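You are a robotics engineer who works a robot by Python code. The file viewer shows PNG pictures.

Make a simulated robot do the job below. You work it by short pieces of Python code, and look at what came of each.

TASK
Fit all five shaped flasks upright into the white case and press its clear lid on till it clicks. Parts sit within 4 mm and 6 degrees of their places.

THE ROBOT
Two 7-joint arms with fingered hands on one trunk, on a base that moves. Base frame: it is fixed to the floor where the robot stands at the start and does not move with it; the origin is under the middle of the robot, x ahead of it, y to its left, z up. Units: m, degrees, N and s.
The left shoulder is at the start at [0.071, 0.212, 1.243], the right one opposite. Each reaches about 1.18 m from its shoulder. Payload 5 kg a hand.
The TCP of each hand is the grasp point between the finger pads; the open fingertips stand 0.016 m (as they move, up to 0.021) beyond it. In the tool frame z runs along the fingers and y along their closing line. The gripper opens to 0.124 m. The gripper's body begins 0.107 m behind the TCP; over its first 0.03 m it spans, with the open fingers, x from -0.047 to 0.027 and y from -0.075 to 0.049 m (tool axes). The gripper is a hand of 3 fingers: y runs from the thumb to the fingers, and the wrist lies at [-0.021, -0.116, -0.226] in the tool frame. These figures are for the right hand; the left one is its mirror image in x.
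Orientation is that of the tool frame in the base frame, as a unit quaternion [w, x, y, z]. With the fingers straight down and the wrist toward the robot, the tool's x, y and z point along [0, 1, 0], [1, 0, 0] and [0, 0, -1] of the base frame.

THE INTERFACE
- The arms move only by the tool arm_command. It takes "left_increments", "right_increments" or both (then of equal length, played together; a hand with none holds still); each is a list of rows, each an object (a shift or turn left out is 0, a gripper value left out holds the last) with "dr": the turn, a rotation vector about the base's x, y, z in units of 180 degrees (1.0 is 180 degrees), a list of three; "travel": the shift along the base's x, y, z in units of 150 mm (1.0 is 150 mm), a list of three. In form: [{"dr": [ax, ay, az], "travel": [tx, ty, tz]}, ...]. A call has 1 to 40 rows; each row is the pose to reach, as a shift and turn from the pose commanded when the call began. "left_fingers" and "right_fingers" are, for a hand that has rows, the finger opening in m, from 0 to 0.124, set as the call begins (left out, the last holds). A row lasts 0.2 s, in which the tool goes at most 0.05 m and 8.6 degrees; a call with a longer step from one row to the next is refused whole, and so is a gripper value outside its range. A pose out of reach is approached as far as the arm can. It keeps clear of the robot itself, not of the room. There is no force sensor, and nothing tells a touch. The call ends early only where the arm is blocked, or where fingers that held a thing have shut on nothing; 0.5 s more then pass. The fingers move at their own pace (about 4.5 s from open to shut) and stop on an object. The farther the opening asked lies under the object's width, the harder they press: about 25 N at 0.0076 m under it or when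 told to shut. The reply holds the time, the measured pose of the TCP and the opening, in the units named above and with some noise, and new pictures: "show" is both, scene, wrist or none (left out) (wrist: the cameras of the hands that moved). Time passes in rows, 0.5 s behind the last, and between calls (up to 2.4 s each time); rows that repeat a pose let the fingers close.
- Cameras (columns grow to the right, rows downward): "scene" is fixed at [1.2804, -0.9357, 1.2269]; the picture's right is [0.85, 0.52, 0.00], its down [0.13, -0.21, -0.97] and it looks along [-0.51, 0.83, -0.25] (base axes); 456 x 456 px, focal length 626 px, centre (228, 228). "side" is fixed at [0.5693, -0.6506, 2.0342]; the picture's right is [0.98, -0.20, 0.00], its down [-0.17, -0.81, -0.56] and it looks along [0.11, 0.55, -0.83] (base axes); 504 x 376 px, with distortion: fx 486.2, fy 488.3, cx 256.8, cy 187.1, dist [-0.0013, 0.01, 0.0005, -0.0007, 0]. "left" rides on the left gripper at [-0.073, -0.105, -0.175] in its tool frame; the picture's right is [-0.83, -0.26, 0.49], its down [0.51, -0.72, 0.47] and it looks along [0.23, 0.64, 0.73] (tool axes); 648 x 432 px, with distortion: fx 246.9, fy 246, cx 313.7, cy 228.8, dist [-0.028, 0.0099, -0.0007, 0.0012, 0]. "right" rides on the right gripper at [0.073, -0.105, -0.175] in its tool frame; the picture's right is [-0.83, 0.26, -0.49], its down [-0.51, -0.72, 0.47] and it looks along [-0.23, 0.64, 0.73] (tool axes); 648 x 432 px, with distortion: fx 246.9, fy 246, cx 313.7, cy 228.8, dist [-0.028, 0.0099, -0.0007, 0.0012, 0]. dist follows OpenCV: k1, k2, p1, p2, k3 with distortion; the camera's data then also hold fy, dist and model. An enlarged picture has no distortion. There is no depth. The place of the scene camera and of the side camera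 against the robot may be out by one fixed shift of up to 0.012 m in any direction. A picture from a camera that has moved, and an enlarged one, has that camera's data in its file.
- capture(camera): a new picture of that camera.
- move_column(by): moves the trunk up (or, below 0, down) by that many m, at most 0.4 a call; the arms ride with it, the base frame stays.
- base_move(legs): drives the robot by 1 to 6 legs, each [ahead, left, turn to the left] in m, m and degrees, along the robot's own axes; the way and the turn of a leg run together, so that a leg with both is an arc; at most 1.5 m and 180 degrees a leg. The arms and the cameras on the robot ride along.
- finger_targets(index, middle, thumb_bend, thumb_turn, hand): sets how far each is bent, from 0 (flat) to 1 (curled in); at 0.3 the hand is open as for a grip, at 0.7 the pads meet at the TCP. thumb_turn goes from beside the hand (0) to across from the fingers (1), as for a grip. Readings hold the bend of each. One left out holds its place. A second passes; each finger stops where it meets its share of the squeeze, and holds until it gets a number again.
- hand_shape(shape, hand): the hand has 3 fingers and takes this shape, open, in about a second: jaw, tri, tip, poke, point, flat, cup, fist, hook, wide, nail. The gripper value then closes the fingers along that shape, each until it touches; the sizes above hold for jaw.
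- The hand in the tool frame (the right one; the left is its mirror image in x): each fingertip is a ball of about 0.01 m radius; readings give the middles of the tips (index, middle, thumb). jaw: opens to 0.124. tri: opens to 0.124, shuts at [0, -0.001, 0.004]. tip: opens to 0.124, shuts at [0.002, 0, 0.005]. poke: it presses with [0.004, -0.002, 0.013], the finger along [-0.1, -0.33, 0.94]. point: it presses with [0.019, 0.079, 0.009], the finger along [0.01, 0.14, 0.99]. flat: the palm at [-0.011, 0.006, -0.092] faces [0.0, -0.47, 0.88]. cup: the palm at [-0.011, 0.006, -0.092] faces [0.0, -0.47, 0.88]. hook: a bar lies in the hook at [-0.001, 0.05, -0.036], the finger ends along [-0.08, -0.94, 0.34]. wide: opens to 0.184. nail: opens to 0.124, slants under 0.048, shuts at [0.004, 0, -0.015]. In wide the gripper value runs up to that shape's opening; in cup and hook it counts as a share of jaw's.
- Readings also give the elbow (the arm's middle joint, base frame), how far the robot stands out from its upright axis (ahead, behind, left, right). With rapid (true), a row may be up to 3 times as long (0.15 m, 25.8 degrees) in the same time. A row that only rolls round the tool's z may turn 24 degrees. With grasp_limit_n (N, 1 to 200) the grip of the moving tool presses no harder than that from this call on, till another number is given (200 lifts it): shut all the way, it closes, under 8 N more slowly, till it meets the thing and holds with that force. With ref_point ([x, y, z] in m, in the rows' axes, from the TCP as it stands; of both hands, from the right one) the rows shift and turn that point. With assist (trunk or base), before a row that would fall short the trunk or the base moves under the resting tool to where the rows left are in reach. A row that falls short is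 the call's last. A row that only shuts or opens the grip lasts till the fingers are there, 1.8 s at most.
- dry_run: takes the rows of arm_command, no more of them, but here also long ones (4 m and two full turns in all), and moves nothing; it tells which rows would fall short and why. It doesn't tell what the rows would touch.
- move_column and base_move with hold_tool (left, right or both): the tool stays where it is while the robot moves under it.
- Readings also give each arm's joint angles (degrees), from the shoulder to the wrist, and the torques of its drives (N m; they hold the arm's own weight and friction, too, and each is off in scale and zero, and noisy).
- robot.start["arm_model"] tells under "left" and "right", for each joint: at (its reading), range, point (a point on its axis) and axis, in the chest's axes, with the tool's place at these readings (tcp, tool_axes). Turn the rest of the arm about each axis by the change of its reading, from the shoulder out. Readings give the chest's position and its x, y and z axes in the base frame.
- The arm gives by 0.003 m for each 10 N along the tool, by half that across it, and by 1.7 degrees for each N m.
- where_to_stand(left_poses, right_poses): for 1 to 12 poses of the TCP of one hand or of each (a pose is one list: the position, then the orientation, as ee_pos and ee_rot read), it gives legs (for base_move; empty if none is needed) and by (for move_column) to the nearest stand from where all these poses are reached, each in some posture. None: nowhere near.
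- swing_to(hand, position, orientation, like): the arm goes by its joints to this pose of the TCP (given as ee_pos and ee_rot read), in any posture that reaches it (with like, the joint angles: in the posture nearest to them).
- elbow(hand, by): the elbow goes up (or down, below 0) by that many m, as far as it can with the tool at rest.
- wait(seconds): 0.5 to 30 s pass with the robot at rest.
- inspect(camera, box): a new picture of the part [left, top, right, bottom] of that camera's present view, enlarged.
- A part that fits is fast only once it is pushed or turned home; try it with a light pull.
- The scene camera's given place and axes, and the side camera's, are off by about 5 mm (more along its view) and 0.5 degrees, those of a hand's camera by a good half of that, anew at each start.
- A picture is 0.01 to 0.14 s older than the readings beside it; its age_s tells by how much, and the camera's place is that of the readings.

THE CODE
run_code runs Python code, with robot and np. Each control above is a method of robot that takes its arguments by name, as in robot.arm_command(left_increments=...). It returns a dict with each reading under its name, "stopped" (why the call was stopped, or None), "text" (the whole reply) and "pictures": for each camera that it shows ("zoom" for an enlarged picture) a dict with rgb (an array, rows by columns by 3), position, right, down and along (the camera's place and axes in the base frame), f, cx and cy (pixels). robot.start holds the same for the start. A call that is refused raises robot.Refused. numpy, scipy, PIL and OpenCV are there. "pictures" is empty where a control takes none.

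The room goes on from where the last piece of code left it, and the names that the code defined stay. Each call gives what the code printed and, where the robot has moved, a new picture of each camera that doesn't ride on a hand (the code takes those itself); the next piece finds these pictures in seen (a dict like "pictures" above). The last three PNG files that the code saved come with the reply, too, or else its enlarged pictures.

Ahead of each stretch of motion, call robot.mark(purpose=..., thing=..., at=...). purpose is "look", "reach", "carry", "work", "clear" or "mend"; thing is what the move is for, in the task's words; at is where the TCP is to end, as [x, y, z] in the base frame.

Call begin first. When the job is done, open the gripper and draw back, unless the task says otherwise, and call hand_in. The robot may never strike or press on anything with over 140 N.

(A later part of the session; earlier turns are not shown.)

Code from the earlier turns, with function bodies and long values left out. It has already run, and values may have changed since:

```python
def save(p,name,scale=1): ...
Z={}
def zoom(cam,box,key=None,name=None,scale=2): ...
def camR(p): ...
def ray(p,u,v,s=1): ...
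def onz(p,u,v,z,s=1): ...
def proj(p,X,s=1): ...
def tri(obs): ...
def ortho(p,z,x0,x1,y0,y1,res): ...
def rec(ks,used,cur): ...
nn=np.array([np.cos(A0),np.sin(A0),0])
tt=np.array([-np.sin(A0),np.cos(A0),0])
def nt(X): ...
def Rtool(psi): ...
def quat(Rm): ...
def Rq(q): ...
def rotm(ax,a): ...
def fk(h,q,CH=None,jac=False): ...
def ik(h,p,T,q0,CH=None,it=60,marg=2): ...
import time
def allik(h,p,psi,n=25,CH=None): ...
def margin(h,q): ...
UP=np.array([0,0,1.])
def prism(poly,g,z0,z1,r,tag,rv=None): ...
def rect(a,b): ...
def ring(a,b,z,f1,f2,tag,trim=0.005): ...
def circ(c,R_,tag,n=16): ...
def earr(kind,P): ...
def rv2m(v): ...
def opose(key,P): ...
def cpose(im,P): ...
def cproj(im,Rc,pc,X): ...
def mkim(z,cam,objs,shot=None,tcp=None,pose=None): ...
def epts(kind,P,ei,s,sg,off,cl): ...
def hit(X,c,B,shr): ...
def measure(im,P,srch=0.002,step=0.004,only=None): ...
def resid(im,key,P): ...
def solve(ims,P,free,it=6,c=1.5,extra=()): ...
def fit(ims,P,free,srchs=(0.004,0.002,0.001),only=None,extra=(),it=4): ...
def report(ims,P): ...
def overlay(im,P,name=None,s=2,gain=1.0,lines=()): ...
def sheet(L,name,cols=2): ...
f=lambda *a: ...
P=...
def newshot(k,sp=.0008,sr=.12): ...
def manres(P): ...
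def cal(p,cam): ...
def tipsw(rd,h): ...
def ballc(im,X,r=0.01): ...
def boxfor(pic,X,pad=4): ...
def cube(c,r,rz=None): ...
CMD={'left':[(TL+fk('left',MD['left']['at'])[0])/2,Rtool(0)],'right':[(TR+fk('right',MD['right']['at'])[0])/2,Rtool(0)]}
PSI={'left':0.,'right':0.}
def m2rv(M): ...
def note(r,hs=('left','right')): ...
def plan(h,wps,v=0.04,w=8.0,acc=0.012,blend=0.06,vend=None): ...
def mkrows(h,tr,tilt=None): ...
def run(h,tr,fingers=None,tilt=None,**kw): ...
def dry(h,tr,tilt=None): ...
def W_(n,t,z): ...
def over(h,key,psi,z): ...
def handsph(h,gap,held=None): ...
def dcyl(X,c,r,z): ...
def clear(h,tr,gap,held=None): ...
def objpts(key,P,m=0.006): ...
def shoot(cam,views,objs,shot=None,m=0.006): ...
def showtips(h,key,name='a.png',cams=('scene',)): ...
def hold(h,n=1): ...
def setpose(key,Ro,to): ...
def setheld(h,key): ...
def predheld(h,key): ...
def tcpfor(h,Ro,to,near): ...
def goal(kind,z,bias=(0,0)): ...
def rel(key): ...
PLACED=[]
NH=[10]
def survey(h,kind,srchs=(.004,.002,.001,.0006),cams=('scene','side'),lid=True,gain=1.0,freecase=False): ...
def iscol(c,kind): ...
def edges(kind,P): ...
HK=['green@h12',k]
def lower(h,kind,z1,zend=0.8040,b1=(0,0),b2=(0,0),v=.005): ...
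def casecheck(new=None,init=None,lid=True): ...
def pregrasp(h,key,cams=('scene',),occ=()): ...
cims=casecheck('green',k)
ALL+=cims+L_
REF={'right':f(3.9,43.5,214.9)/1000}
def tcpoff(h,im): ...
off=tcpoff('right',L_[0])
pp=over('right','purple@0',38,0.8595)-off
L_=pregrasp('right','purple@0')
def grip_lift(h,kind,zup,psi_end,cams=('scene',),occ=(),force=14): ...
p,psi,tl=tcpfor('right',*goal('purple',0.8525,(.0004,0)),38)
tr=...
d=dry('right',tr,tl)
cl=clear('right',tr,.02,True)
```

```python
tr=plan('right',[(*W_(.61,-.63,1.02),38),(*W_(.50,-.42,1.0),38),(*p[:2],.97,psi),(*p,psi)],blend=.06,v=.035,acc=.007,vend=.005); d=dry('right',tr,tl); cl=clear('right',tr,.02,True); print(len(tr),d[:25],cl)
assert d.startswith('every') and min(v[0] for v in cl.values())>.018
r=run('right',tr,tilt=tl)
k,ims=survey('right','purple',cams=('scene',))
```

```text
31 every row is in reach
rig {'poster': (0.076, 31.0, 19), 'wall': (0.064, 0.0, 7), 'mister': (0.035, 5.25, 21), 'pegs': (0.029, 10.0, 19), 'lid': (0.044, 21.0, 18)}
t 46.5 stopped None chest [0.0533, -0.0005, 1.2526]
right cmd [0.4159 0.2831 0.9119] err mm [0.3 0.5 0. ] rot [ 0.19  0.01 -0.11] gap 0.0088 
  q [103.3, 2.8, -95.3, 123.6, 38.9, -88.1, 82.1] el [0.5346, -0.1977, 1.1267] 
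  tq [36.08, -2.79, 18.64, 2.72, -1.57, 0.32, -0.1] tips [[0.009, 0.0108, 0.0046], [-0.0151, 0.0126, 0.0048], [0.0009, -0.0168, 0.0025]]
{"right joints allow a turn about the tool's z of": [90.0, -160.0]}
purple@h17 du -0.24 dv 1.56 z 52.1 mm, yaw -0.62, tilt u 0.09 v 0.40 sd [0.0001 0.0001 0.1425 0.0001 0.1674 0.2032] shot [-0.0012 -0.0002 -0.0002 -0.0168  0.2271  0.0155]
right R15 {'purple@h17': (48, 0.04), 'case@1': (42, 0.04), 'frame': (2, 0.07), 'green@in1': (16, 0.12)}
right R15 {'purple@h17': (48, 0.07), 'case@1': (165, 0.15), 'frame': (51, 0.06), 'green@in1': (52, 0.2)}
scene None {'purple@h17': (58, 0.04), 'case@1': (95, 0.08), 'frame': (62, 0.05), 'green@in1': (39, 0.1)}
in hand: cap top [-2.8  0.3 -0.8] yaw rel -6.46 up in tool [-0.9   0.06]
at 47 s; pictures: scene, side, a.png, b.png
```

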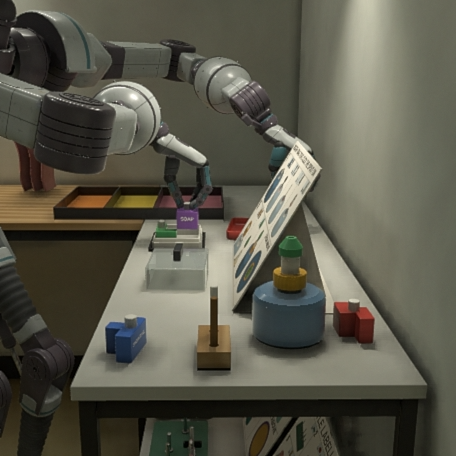

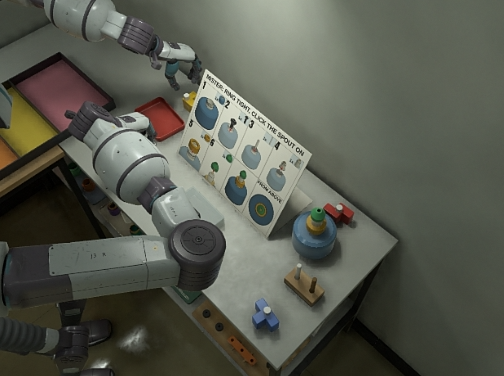

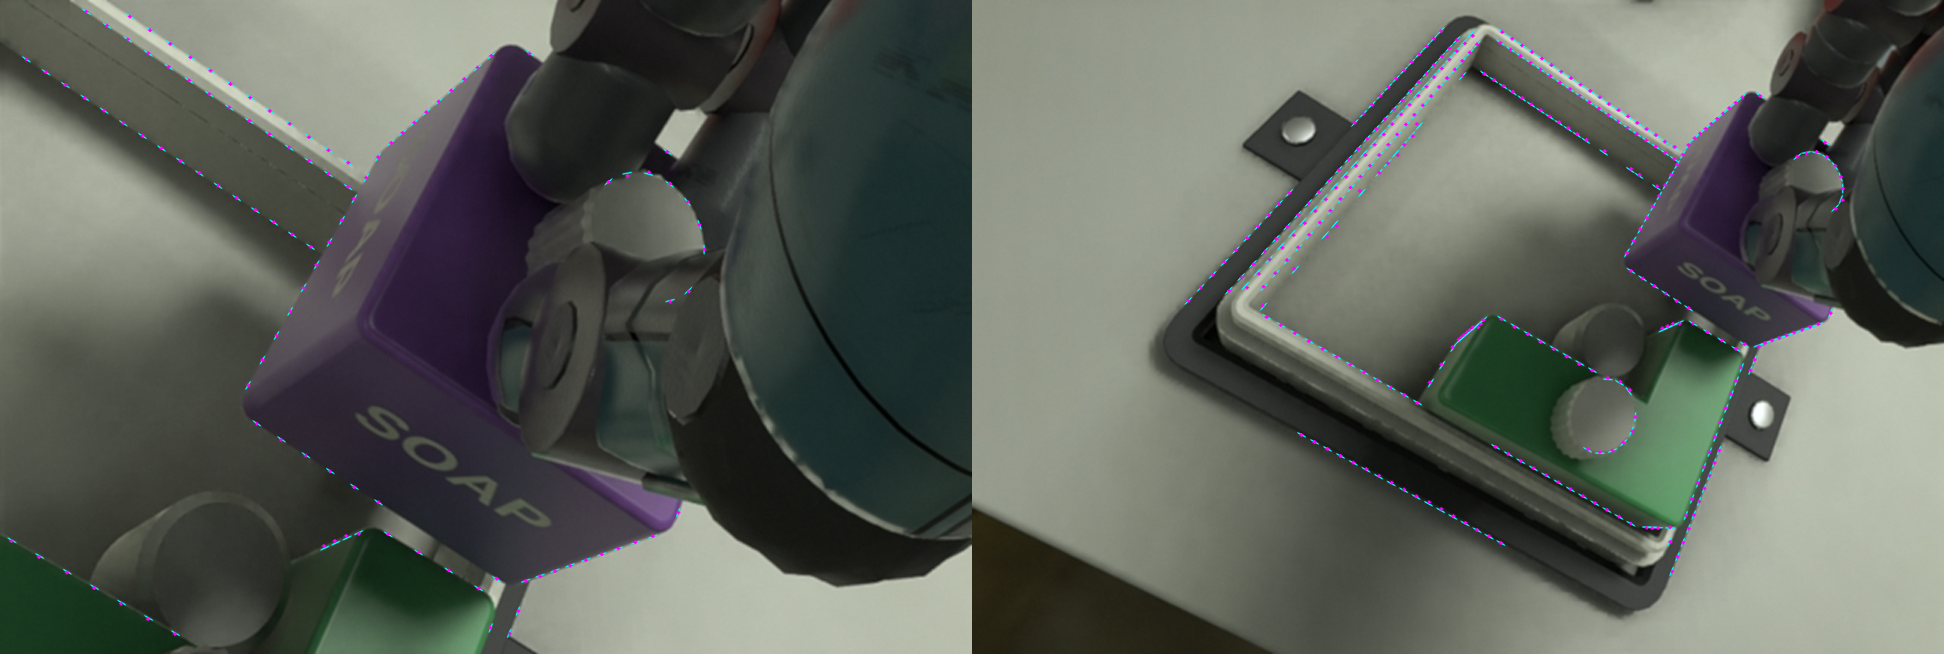

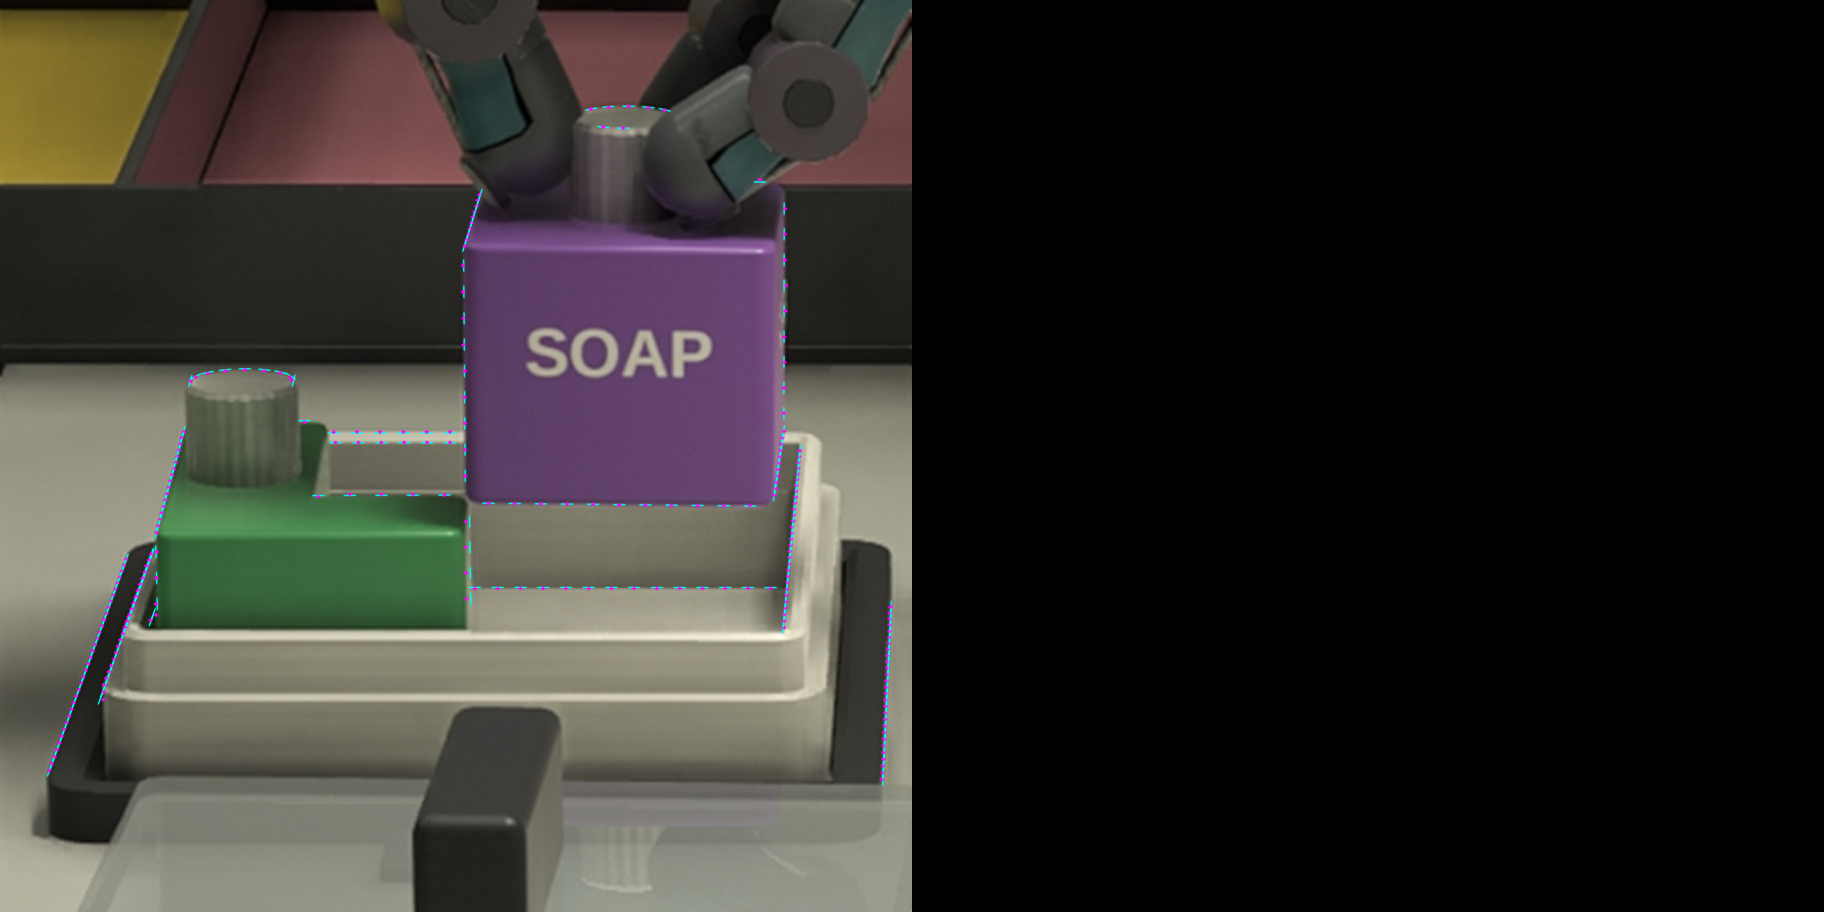

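```python
def bundle(ims,k=None):
    ALL.extend(ims)
    if k: HK.append(k)
    fr_=[x for x in P if '@h' not in x or x in HK]
    solve(ALL,P,fr_,it=3)
    for im in ims: measure(im,P,.0006)
    solve(ALL,P,fr_,it=2); report(ims,P)
    for o in PLACED+([k] if k else []): print(rel(o))
t0=time.time(); bundle(ims,k); print(time.time()-t0, np.round(P['cs'],5).tolist(),np.round(P['fl'],5).tolist()); setheld('right',k)
r=lower('right','purple',0.8495,0.8345,b1=(.0006,-.0001),b2=(.0004,-.0001))
k,ims=survey('right','purple',cams=('scene',),srchs=(.003,.002,.001))
```

```text
right R15 {'purple@h17': (48, 0.04), 'case@1': (42, 0.03), 'frame': (2, 0.01), 'green@in1': (15, 0.05)}
right R15 {'purple@h17': (48, 0.07), 'case@1': (165, 0.11), 'frame': (50, 0.04), 'green@in1': (52, 0.15)}
scene None {'purple@h17': (59, 0.05), 'case@1': (95, 0.06), 'frame': (62, 0.03), 'green@in1': (40, 0.09)}
green@in1 du -0.12 dv 0.64 z 4.2 mm, yaw 1.33, tilt u 0.00 v 0.00
purple@h17 du -0.23 dv 1.64 z 52.2 mm, yaw -0.65, tilt u 0.02 v 0.37
1.1367807388305664 [0.05229, 0.06536, 0.03212, 0.00424, 0.01968, 0.00385, 0.00791, 0.00118] [0.0006, 0.04397, 0.00172, 0.00865, 0.01599, 0.02598, 0.00133, 9e-05, 0.00311]
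in hand: cap top [-2.8  0.7 -0.9] yaw rel -6.55 up in tool [-0.84  0.04]
t 48.2 stopped None chest [0.0532, -0.0005, 1.2526]
right cmd [0.417  0.2818 0.8941] err mm [-0.9  0.7  0.1] rot [-0.34  0.13 -0.24] gap 0.0088 
  q [102.2, 3.1, -96.9, 123.1, 37.1, -87.2, 81.6] el [0.5353, -0.2046, 1.1214] 
  tq [36.15, -3.09, 18.44, 2.9, -1.53, 0.26, -0.12] tips [[0.009, 0.0108, 0.0046], [-0.0151, 0.0126, 0.0048], [0.0009, -0.0168, 0.0025]]
{"right joints allow a turn about the tool's z of": [90.0, -160.0]}
purple@h18 du -0.80 dv -0.72 z 34.2 mm, yaw 0.01, tilt u -0.43 v 0.26 sd [0.0001 0.0001 0.1588 0.0001 0.1843 0.206 ] shot [-0.0006  0.0002 -0.0016 -0.1049  0.0205  0.0209]
right R16 {'purple@h18': (42, 0.04), 'case@1': (35, 0.03), 'frame': (2, 0.05), 'green@in1': (12, 0.11)}
right R16 {'purple@h18': (42, 0.1), 'case@1': (161, 0.1), 'frame': (52, 0.04), 'green@in1': (45, 0.19)}
scene None {'purple@h18': (54, 0.06), 'case@1': (82, 0.04), 'frame': (62, 0.03), 'green@in1': (33, 0.15)}
in hand: cap top [-2.9 -0.2 -0.6] yaw rel -6.54 up in tool [-0.43  0.35]
at 48 s; pictures: scene, side, a.png, b.png
```

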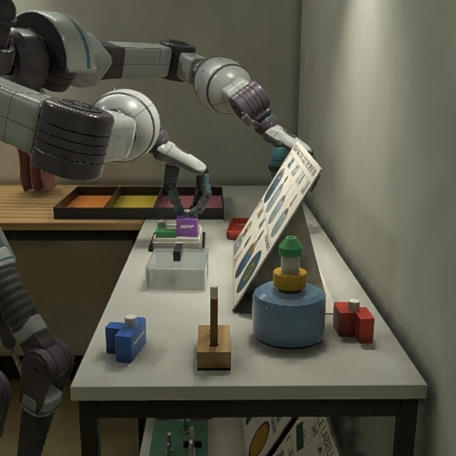

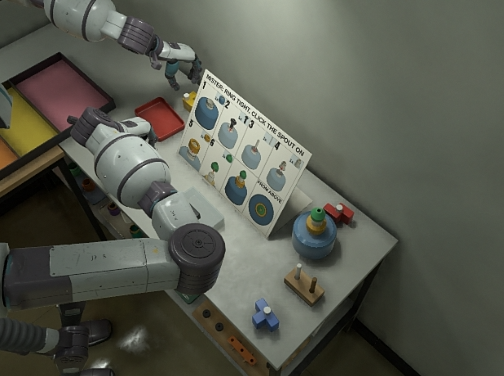

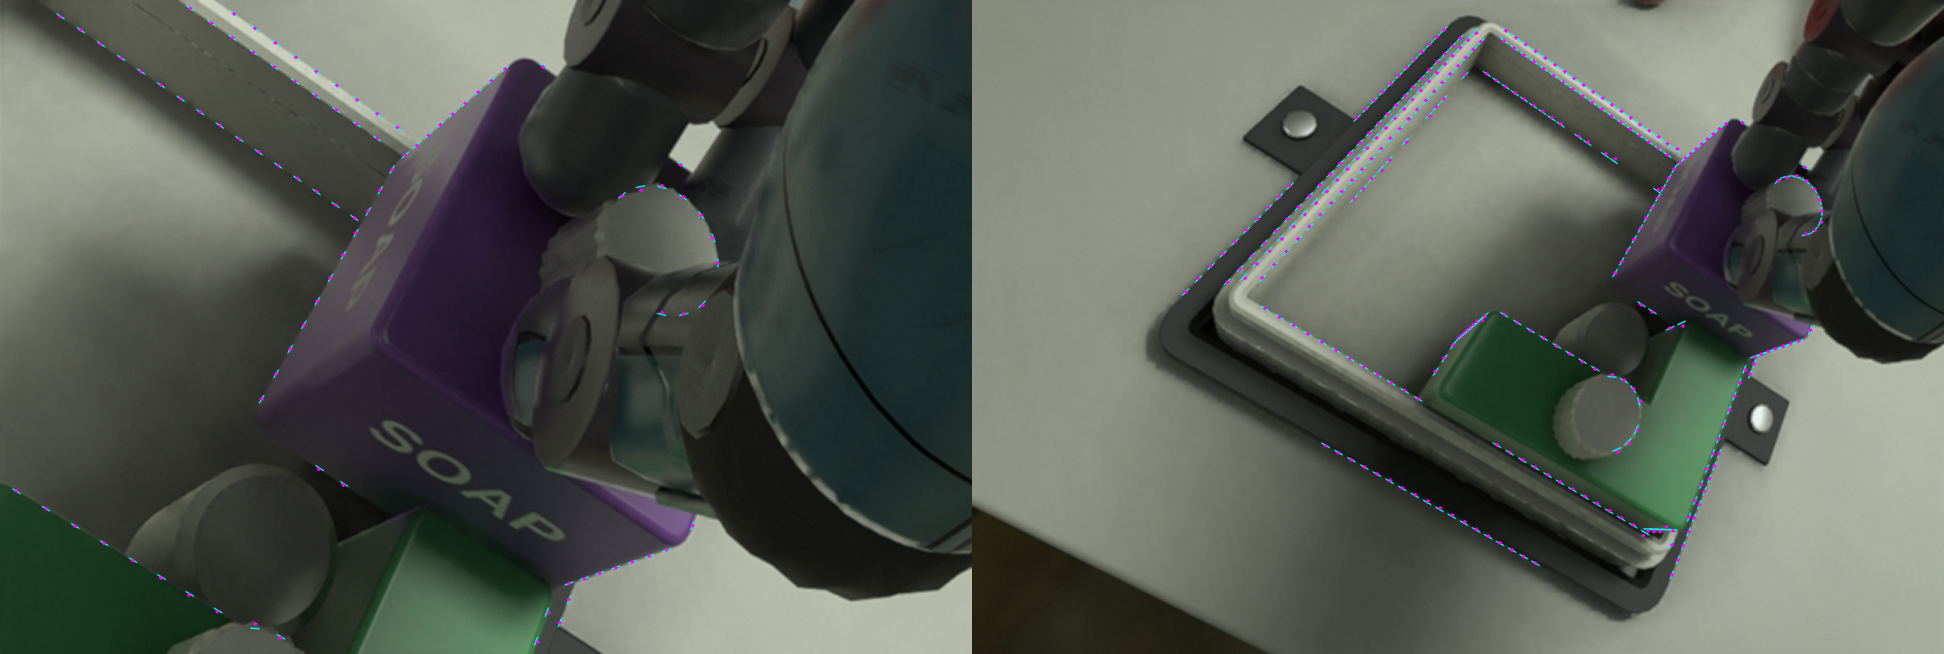

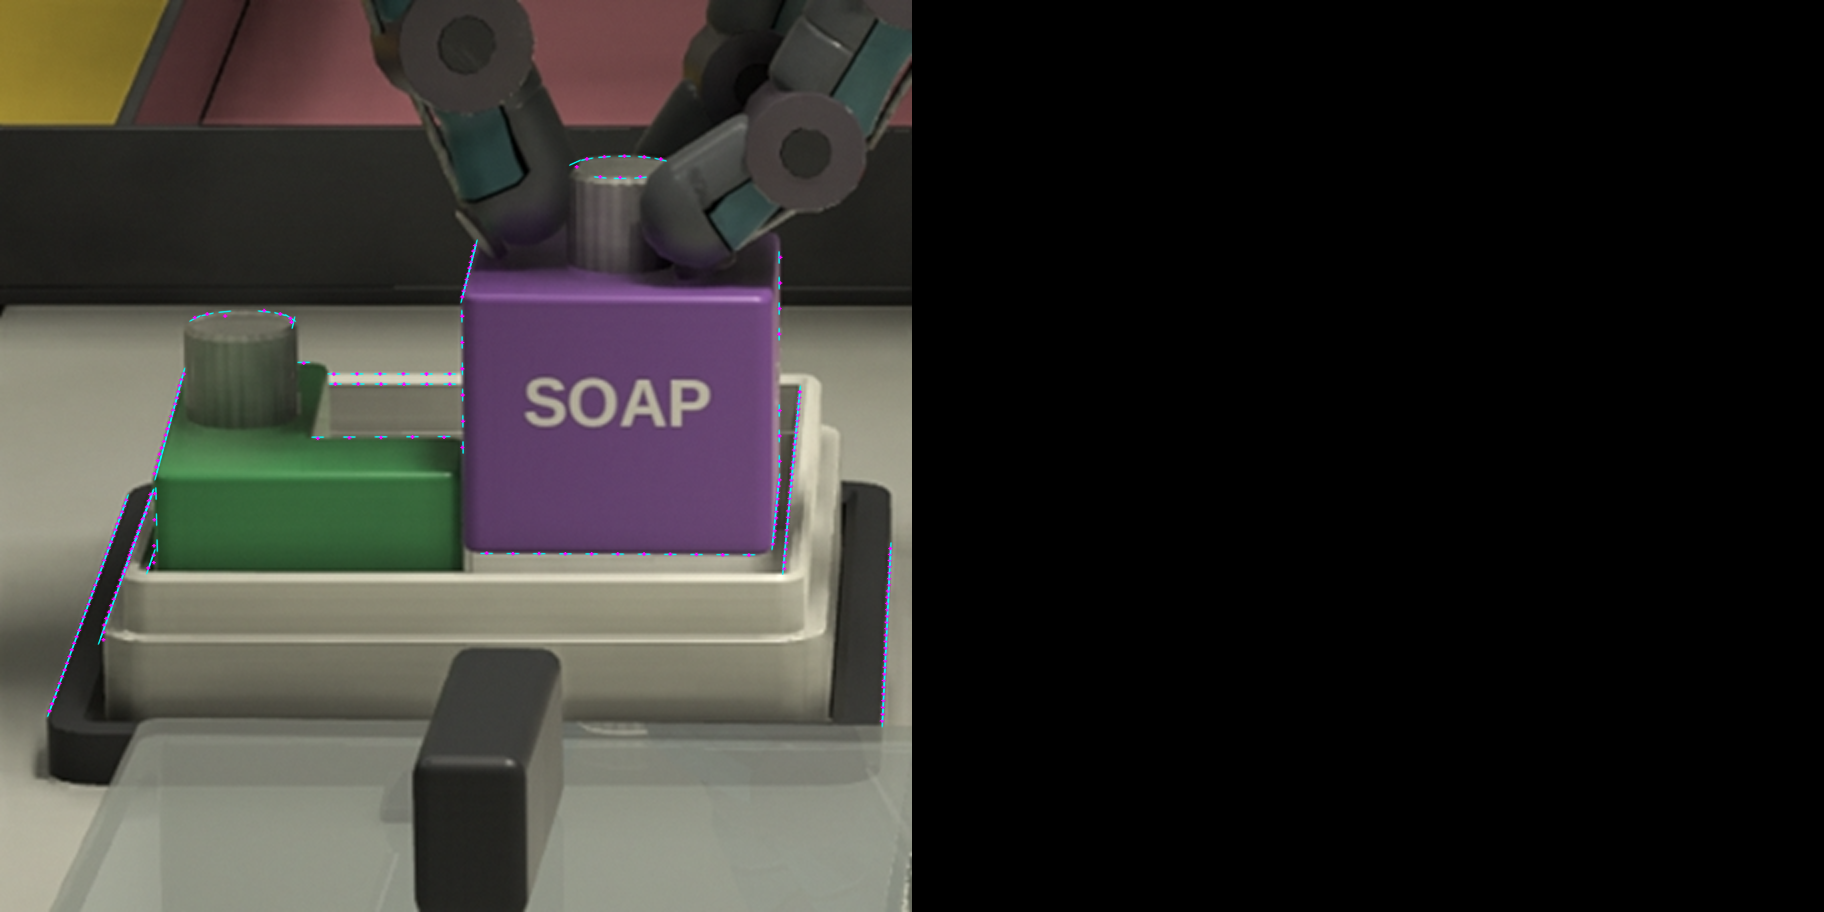

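```python
r=lower('right','purple',0.8325,0.8040,b1=(.0001,-.0001),b2=(.0003,-.0003))
k,ims=survey('right','purple',cams=('scene',),srchs=(.003,.002,.001))
c=CMD['right'][0]; pr=over('right','red@0',58,0.895)
tr=plan('right',[(*(c+UP*.09),PSI['right']),(*W_(.52,-.40,1.0),50),(*W_(.64,-.60,1.02),58),(*W_(.80,-.59,1.0),58),(*pr[:2],.94,58),(*pr,58)],blend=.06,v=.042,acc=.01,vend=.005); print(len(tr),dry('right',tr,(0,0)),clear('right',tr,.034))
print(clear('right',np.vstack([tr,[*pr[:2],.86,58]]),.034))
```

```text
t 50.4 stopped None chest [0.0531, -0.0005, 1.2529]
right cmd [0.4177 0.2822 0.8638] err mm [-0.8  0.6 -1.2] rot [-0.13 -0.23 -0.23] gap 0.009 
  q [100.3, 3.5, -99.5, 122.0, 33.5, -85.0, 82.2] el [0.5306, -0.2059, 1.0989] 
  tq [35.84, -3.21, 17.85, 3.7, -1.38, 0.24, -0.21] tips [[0.009, 0.0108, 0.0046], [-0.0159, 0.0112, 0.005], [0.0009, -0.0168, 0.0025]]
{"right joints allow a turn about the tool's z of": [90.0, -160.0]}
purple@h19 du 0.72 dv 0.12 z 4.1 mm, yaw -0.34, tilt u -0.00 v 0.17 sd [0.0003 0.0002 0.208  0.0002 0.3176 0.4551] shot [-0.0017  0.0011  0.0006  0.0492  0.0075  0.0862]
right R17 {'purple@h19': (33, 0.03), 'case@1': (13, 0.03), 'green@in1': (23, 0.09)}
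right R17 {'purple@h19': (32, 0.1), 'case@1': (159, 0.16), 'frame': (43, 0.07), 'green@in1': (49, 0.13)}
scene None {'purple@h19': (23, 0.14), 'case@1': (75, 0.17), 'frame': (62, 0.03), 'green@in1': (34, 0.2)}
in hand: cap top [-2.5  0.4 -0.8] yaw rel -6.88 up in tool [-0.45  0.52]
30 every row is in reach
right fingertips at the last pose, as now bent (base frame): [[0.946, 0.016, 0.89], [0.967, 0.003, 0.89], [0.938, -0.012, 0.892]] {'poster': (0.063, 27.0, 12), 'wall': (0.034, 30.0, 7), 'prop': (0.032, 30.0, 6), 'mister': (0.003, 30.0, 5)}
{'poster': (0.063, 27.0, 12), 'wall': (0.034, 31.0, 7), 'prop': (0.032, 31.0, 6), 'mister': (-0.006, 31.0, 5)}
at 50 s; pictures: scene, side, a.png, b.png
```

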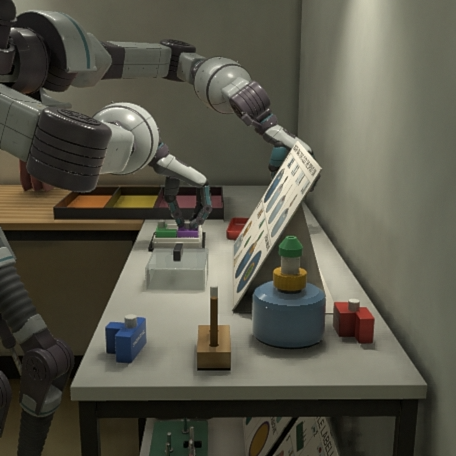

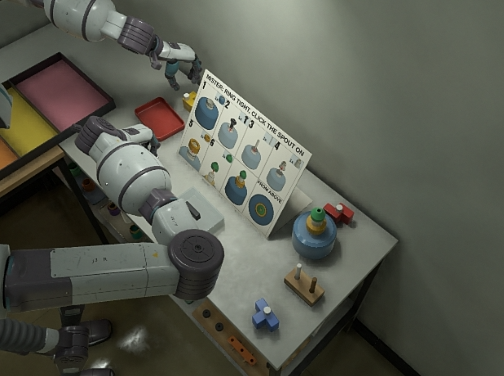

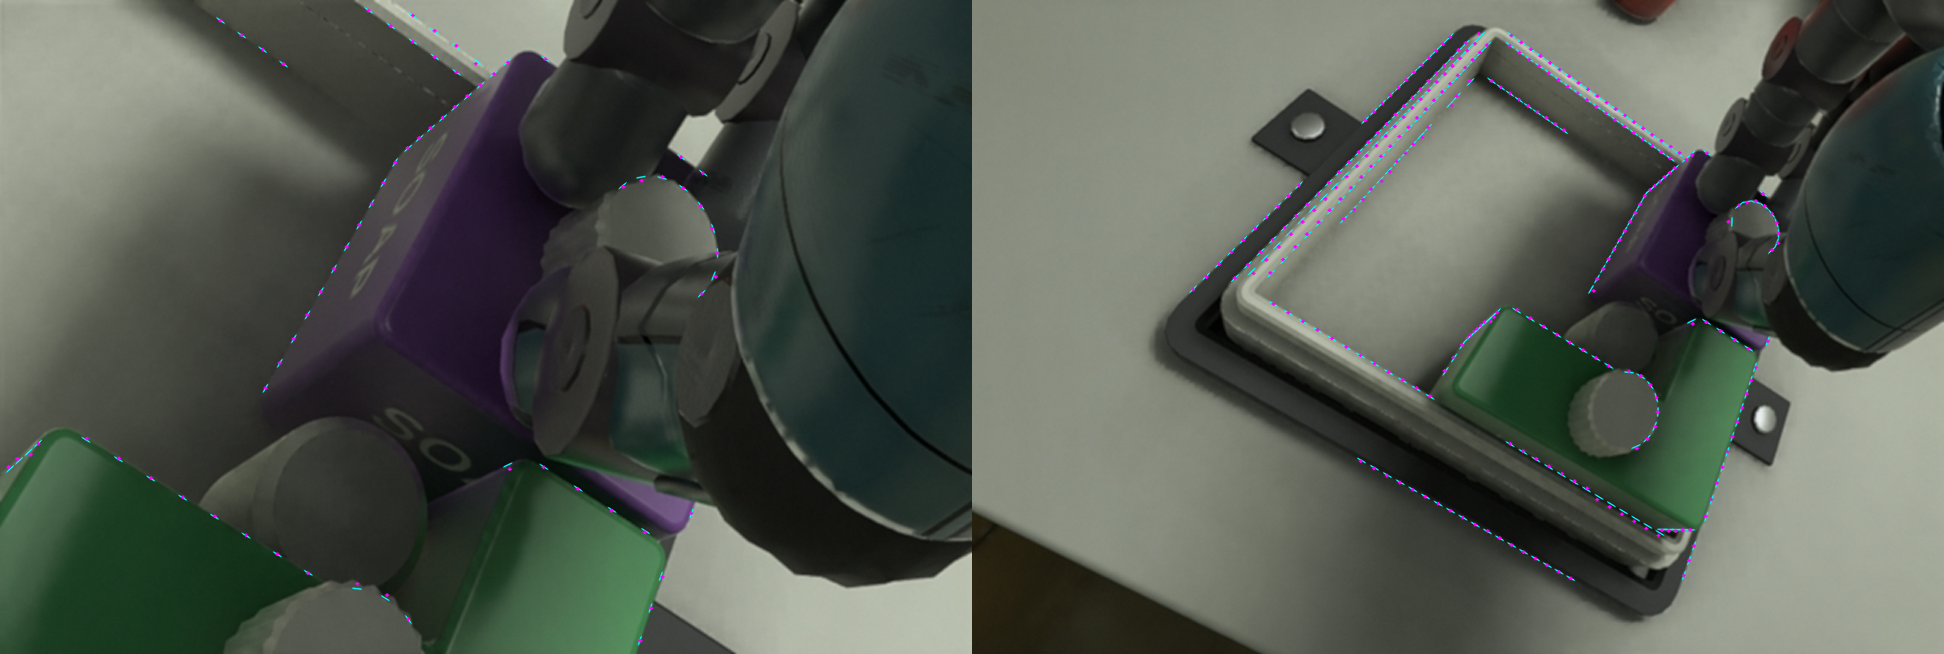

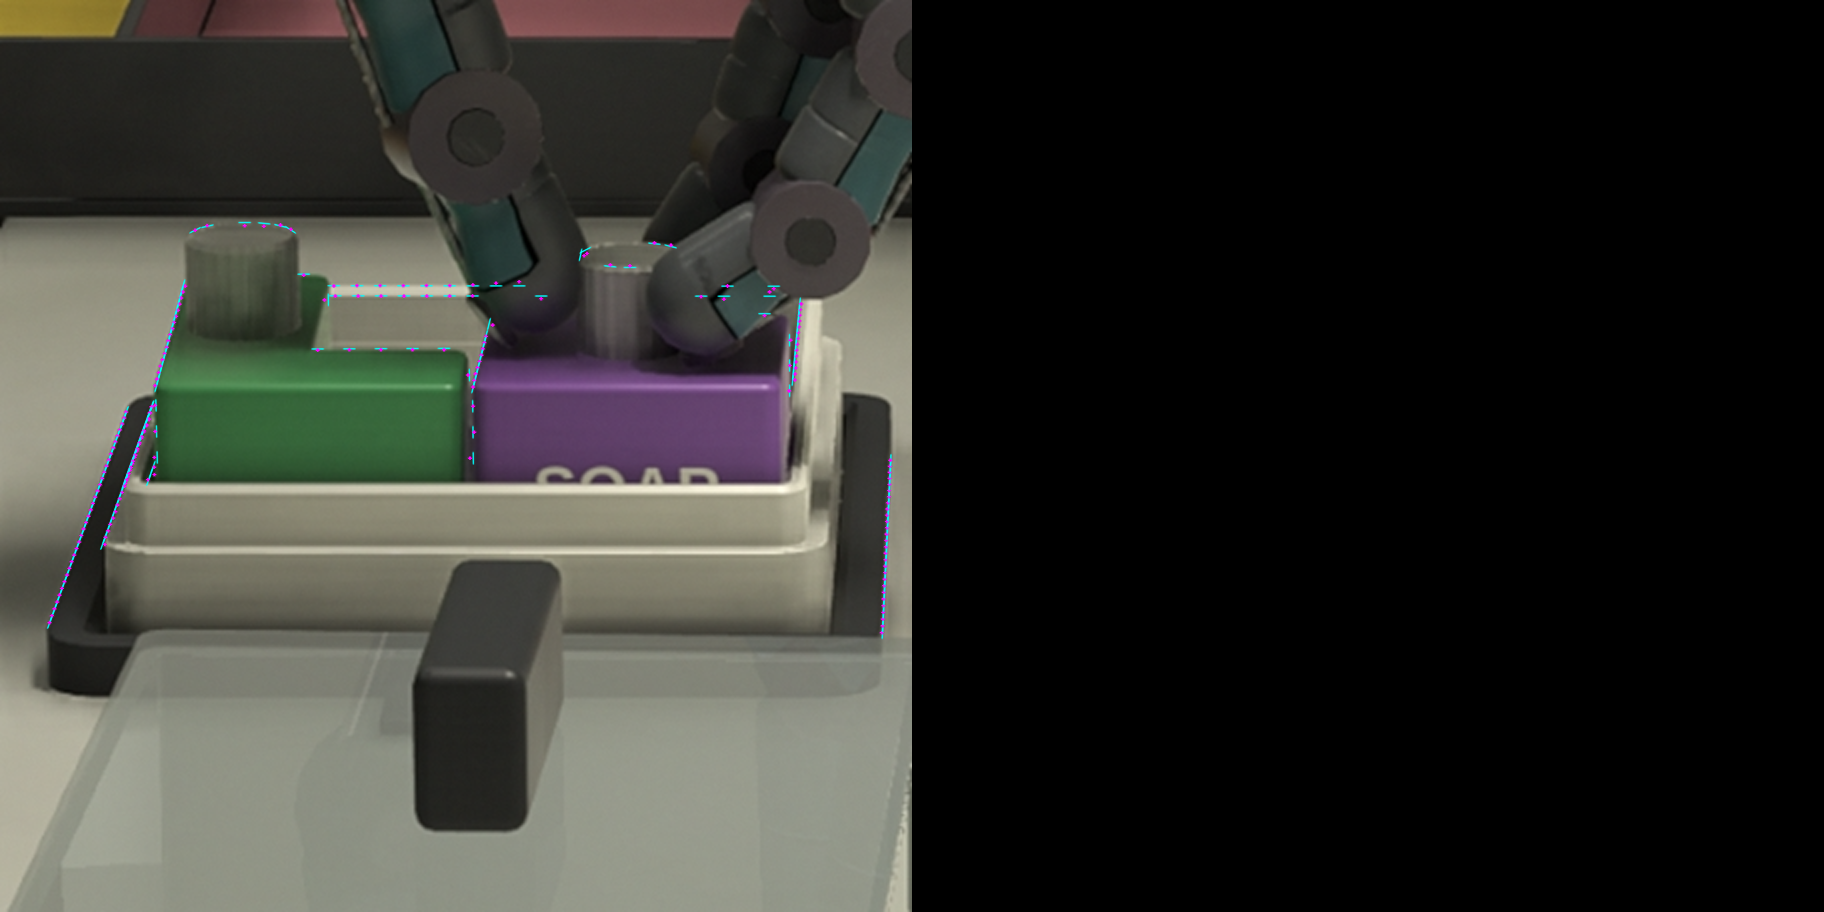

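```python
z=zoom('scene',[245,225,385,365],'Cmist','a.png',2); z2=zoom('side',[285,195,365,265],'Smist','b.png',2)
```

```text
at 50 s; pictures: a.png, b.png
```

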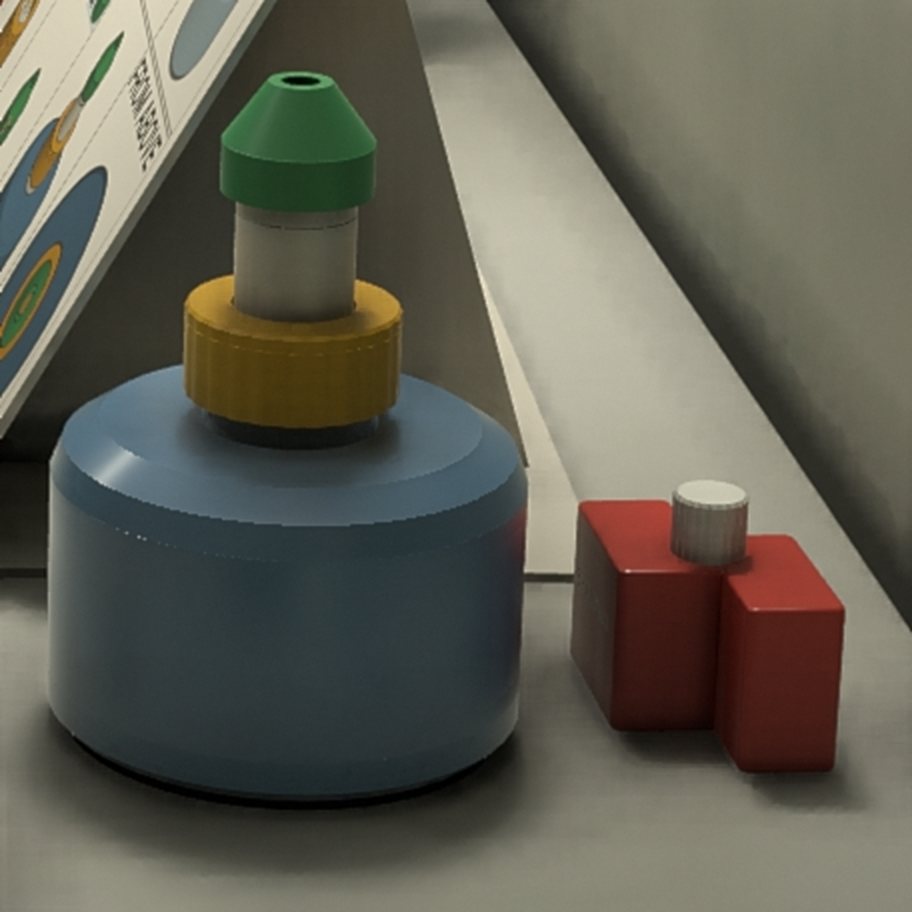

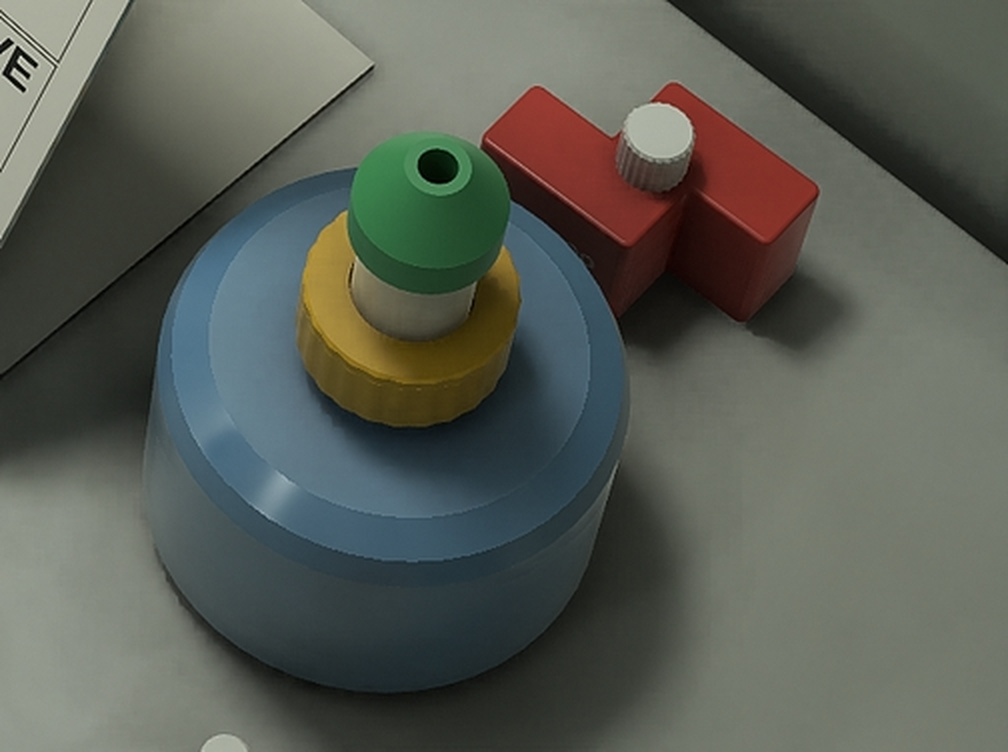

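```python
zc,zs=cal(Z['Cmist'],'scene'),cal(Z['Smist'],'side')
MT,e=tri([(zc,301,78,2),(zs,438,166,2)]); print(MT,nt(MT),e,'red',nt(f(*P['red@0'][:2],0)))
def prof(u,v):
    o,d=ray(zc,u,v,2); s=(MT-o)[:2]@d[:2]/(d[:2]@d[:2]); X=o+s*d; return round(np.linalg.norm((X-MT)[:2]),4),round(X[2],4)
print([prof(*x) for x in[(528,480),(518,452),(481,430),(403,390),(403,315),(377,145)]])
print('foot',nt(onz(zs,375,66,0.801,2)))
MC=nt(MT)[:2]
def handsph(h,gap,held=None):
    g=gap/2+.01; k=(g-.01)/.062
    Sp=[(0.008,g,.004,.012),(-.016,g,.004,.012),(0,-g,.003,.013),(0.012,.028+.042*k,-.012,.016),(-.018,.028+.042*k,-.012,.016),(0.007,-.027-.04*k,-.021,.0135),(0.014,.04+.025*k,-.042,.018),(-.02,.04+.025*k,-.042,.018),(0,-.041-.018*k,-.055,.019),
        (0.01,.035,-.09,.018),(-.02,.035,-.09,.018),(0,-.045,-.09,.022),(-.01,0,-.12,.038),(-.01,-.04,-.14,.04),(-.02,-.075,-.17,.052),(-.021,-.116,-.226,.06),(.073,-.108,-.18,.025),(.04,-.09,-.17,.02),(-0.007,-.027-.04*k,-.021,.0135)]
    if held: Sp+=[(x,y,.04,.028) for x in(-.02,.02) for y in(-.02,.02)]
    Sp=np.array(Sp)
    if h=='left': Sp[:,0]*=-1
    return Sp
def dmist(X): return np.min([dcyl(X,MC,r_,z_) for r_,z_ in[(.0585,.865),(.0565,.872),(.052,.876),(.047,.88),(.036,.885),(.027,.912),(.019,.969)]],axis=0)
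def clear(h,tr,gap,held=None,start=True):
    Sp=handsph(h,gap,held); out={}; tr=np.array(tr)
    if start: tr=np.vstack([[*CMD[h][0],PSI[h]],tr])
    tr=np.array([np.interp(np.arange(0,len(tr)-.99,.25),np.arange(len(tr)),c) for c in tr.T]).T
    for i,x in enumerate(tr):
        X=Sp[:,:3]@Rtool(x[3]).T+x[:3]; X=np.c_[X@nn,X@tt,X[:,2]]
        a,b=f(.603,.80),f(.766,1.066); s=np.clip((X[:,[0,2]]-a)@(b-a)/((b-a)@(b-a)),0,1); dt=np.maximum(0,np.maximum(X[:,1]-0.0,-.428-X[:,1]))
        D={'poster':np.hypot(np.linalg.norm(X[:,[0,2]]-a-s[:,None]*(b-a),axis=1),dt),'wall':.90-X[:,0],
           'prop':np.hypot(np.hypot(np.maximum(0,np.abs(X[:,0]-.74)-.02),np.maximum(0,X[:,2]-1.0)),np.maximum(0,np.maximum(X[:,1],-.43-X[:,1]))),
           'mister':dmist(X),'pegs':np.minimum(dcyl(X,(.571,-.618),.008,.915),dcyl(X,(.571,-.567),.008,.915)),'lid':np.minimum(dcyl(X,(.496,-.226),.093,.847),dcyl(X,(.496,-.226),.031,.871))}
        for k,d in D.items():
            d=d-Sp[:,3]; j=d.argmin()
            if k not in out or d[j]<out[k][0]: out[k]=(round(float(d[j]),3),i/4,int(j))
    return {k:v for k,v in out.items() if v[0]<.08}
for ps in(45,58,66,72):
    a=over('right','red@0',ps,.8595); print(ps,clear('right',[[*a[:2],.95,ps],[*a,ps]],.026,start=False))
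    tr=plan('right',[(*(c+UP*.09),PSI['right']),(*W_(.52,-.40,1.0),50),(*W_(.64,-.60,1.02),ps),(*W_(.80,-.59,1.0),ps),(*a[:2],.94,ps),(*a,ps)],blend=.06,v=.042,acc=.01,vend=.005); print(dry('right',tr,(0,0))[:100])
```

```text
[ 0.8613 -0.0597  0.969 ] [ 0.6943 -0.5132  0.969 ] [0.0001, 0.0001] red [ 0.8021 -0.5112  0.    ]
[(np.float64(0.0598), np.float64(0.8682)), (np.float64(0.057), np.float64(0.8753)), (np.float64(0.0477), np.float64(0.8803)), (np.float64(0.028), np.float64(0.8895)), (np.float64(0.0272), np.float64(0.9091)), (np.float64(0.0193), np.float64(0.9527))]
foot [ 0.7954 -0.4248  0.801 ]
45 {'poster': (0.042, 1.0, 16), 'wall': (0.032, 0.0, 7), 'prop': (0.039, 1.0, 16), 'mister': (0.003, 1.0, 5)}
every row is in reach
right fingertips at the last pose, as now bent (base frame): [[0.95, 0.017, 0.
58 {'poster': (0.059, 0.0, 12), 'wall': (0.032, 0.0, 7), 'prop': (0.06, 1.0, 12), 'mister': (0.004, 1.0, 5)}
every row is in reach
right fingertips at the last pose, as now bent (base frame): [[0.946, 0.016, 0
66 {'poster': (0.059, 0.0, 12), 'wall': (0.033, 0.0, 7), 'prop': (0.06, 1.0, 12), 'mister': (0.005, 1.0, 5)}
every row is in reach
right fingertips at the last pose, as now bent (base frame): [[0.944, 0.015, 0
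72 {'poster': (0.059, 0.0, 12), 'wall': (0.035, 1.0, 7), 'prop': (0.058, 0.0, 6), 'mister': (0.007, 1.0, 5)}
every row is in reach
right fingertips at the last pose, as now bent (base frame): [[0.942, 0.014, 0
at 50 s; pictures: scene, side
```

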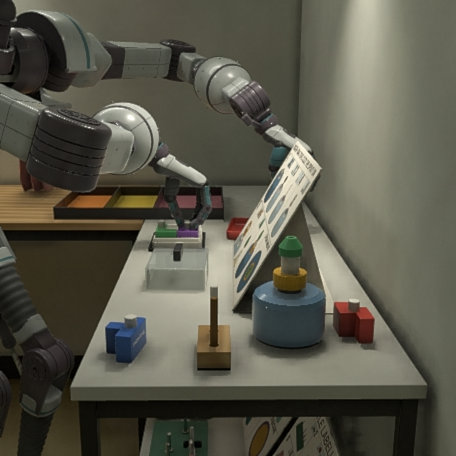

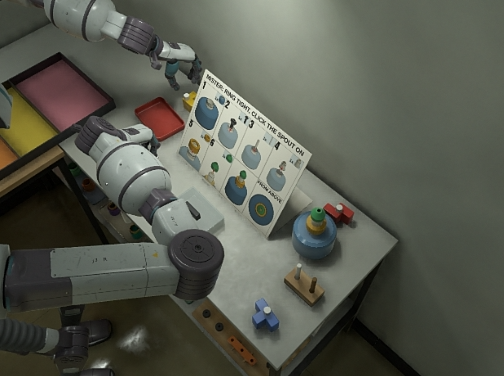

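```python
pr=over('right','red@0',68,0.89)
tr=plan('right',[(*(c+UP*.09),PSI['right']),(*W_(.52,-.40,1.0),52),(*W_(.64,-.60,1.02),64),(*W_(.80,-.59,1.0),68),(*pr[:2],.94,68),(*pr,68)],blend=.06,v=.042,acc=.01,vend=.005); d=dry('right',tr,(0,0)); cl=clear('right',tr,.027); print(len(tr),d[:25],cl)
assert d.startswith('every') and min(v[0] for v in cl.values())>.012
robot.mark(purpose='clear',thing='purple flask',at=c.tolist())
r=run('right',hold('right'),fingers=0.026)
robot.mark(purpose='reach',thing='red flask',at=over('right','red@0',68,0.8595).tolist())
r=run('right',tr,tilt=(0,0))
cims=casecheck('purple',k)
L_=pregrasp('right','red@0'); print(tcpoff('right',L_[0]))
z=zoom('scene',[285,225,405,345],None,'c.png',2)
```

```text
30 every row is in reach
rig {'poster': (0.064, 27.0, 12), 'wall': (0.033, 24.0, 7), 'prop': (0.06, 29.75, 12), 'mister': (0.021, 30.0, 2)}
t 51.9 stopped None chest [0.0531, -0.0005, 1.2529]
right cmd [0.4177 0.2822 0.8638] err mm [-0.7  0.6 -1.1] rot [-0.13 -0.23 -0.23] gap 0.0293 
  q [100.3, 3.5, -99.5, 122.0, 33.4, -85.0, 82.2] el [0.5292, -0.2059, 1.1021] 
  tq [35.51, -3.62, 17.49, 3.51, -1.38, 0.21, -0.18] tips [[0.0077, 0.0225, 0.0046], [-0.0161, 0.0227, 0.0055], [0.0015, -0.025, 0.0029]]
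{"right joints allow a turn about the tool's z of": [90.0, -160.0]}
t 58.4 stopped None chest [0.0526, -0.0009, 1.252]
right cmd [0.9478 0.0012 0.89  ] err mm [-0.1  0.2 -0.6] rot [-0.18 -0.32  0.21] gap 0.0283 
  q [104.7, 16.5, -81.0, 48.6, 102.4, -57.7, -44.6] el [0.5324, -0.3142, 1.1502] 
  tq [56.62, -0.01, 15.21, 1.92, 0.81, 0.83, -0.22] tips [[0.0089, 0.0224, 0.0054], [-0.0168, 0.0217, 0.0049], [0.0004, -0.0241, 0.0035]]
{"right joints allow a turn about the tool's z of": [150.0, -20.0]}
case moved [0.21 0.05] -0.01 [ 0.3761  0.2988 32.7517]
green@in2 du -0.28 dv 0.55 z 4.2 mm, yaw 0.90, tilt u 0.00 v 0.00
purple@in2 du 0.59 dv -0.47 z 4.2 mm, yaw -0.82, tilt u 0.00 v 0.00
scene None {'case@2': (84, 0.05), 'frame': (62, 0.03), 'green@in2': (38, 0.05), 'purple@in2': (33, 0.04)}
side None {'case@2': (177, 0.05), 'frame': (88, 0.03), 'green@in2': (43, 0.07), 'purple@in2': (46, 0.04)}
right R18 {'red@0': (64, 0.04)}
scene None {'red@0': (69, 0.06)}
shot [-0.0002 -0.0002 -0.0006  0.0583  0.0486  0.0201]
camera in commanded tool frame [  74.8 -105.6 -175.5] cmd tcp in cam [  3.6  43.9 213.6]
[ 0.0007  0.001  -0.0007]
at 58 s; pictures: scene, side, a.png, c.png
```

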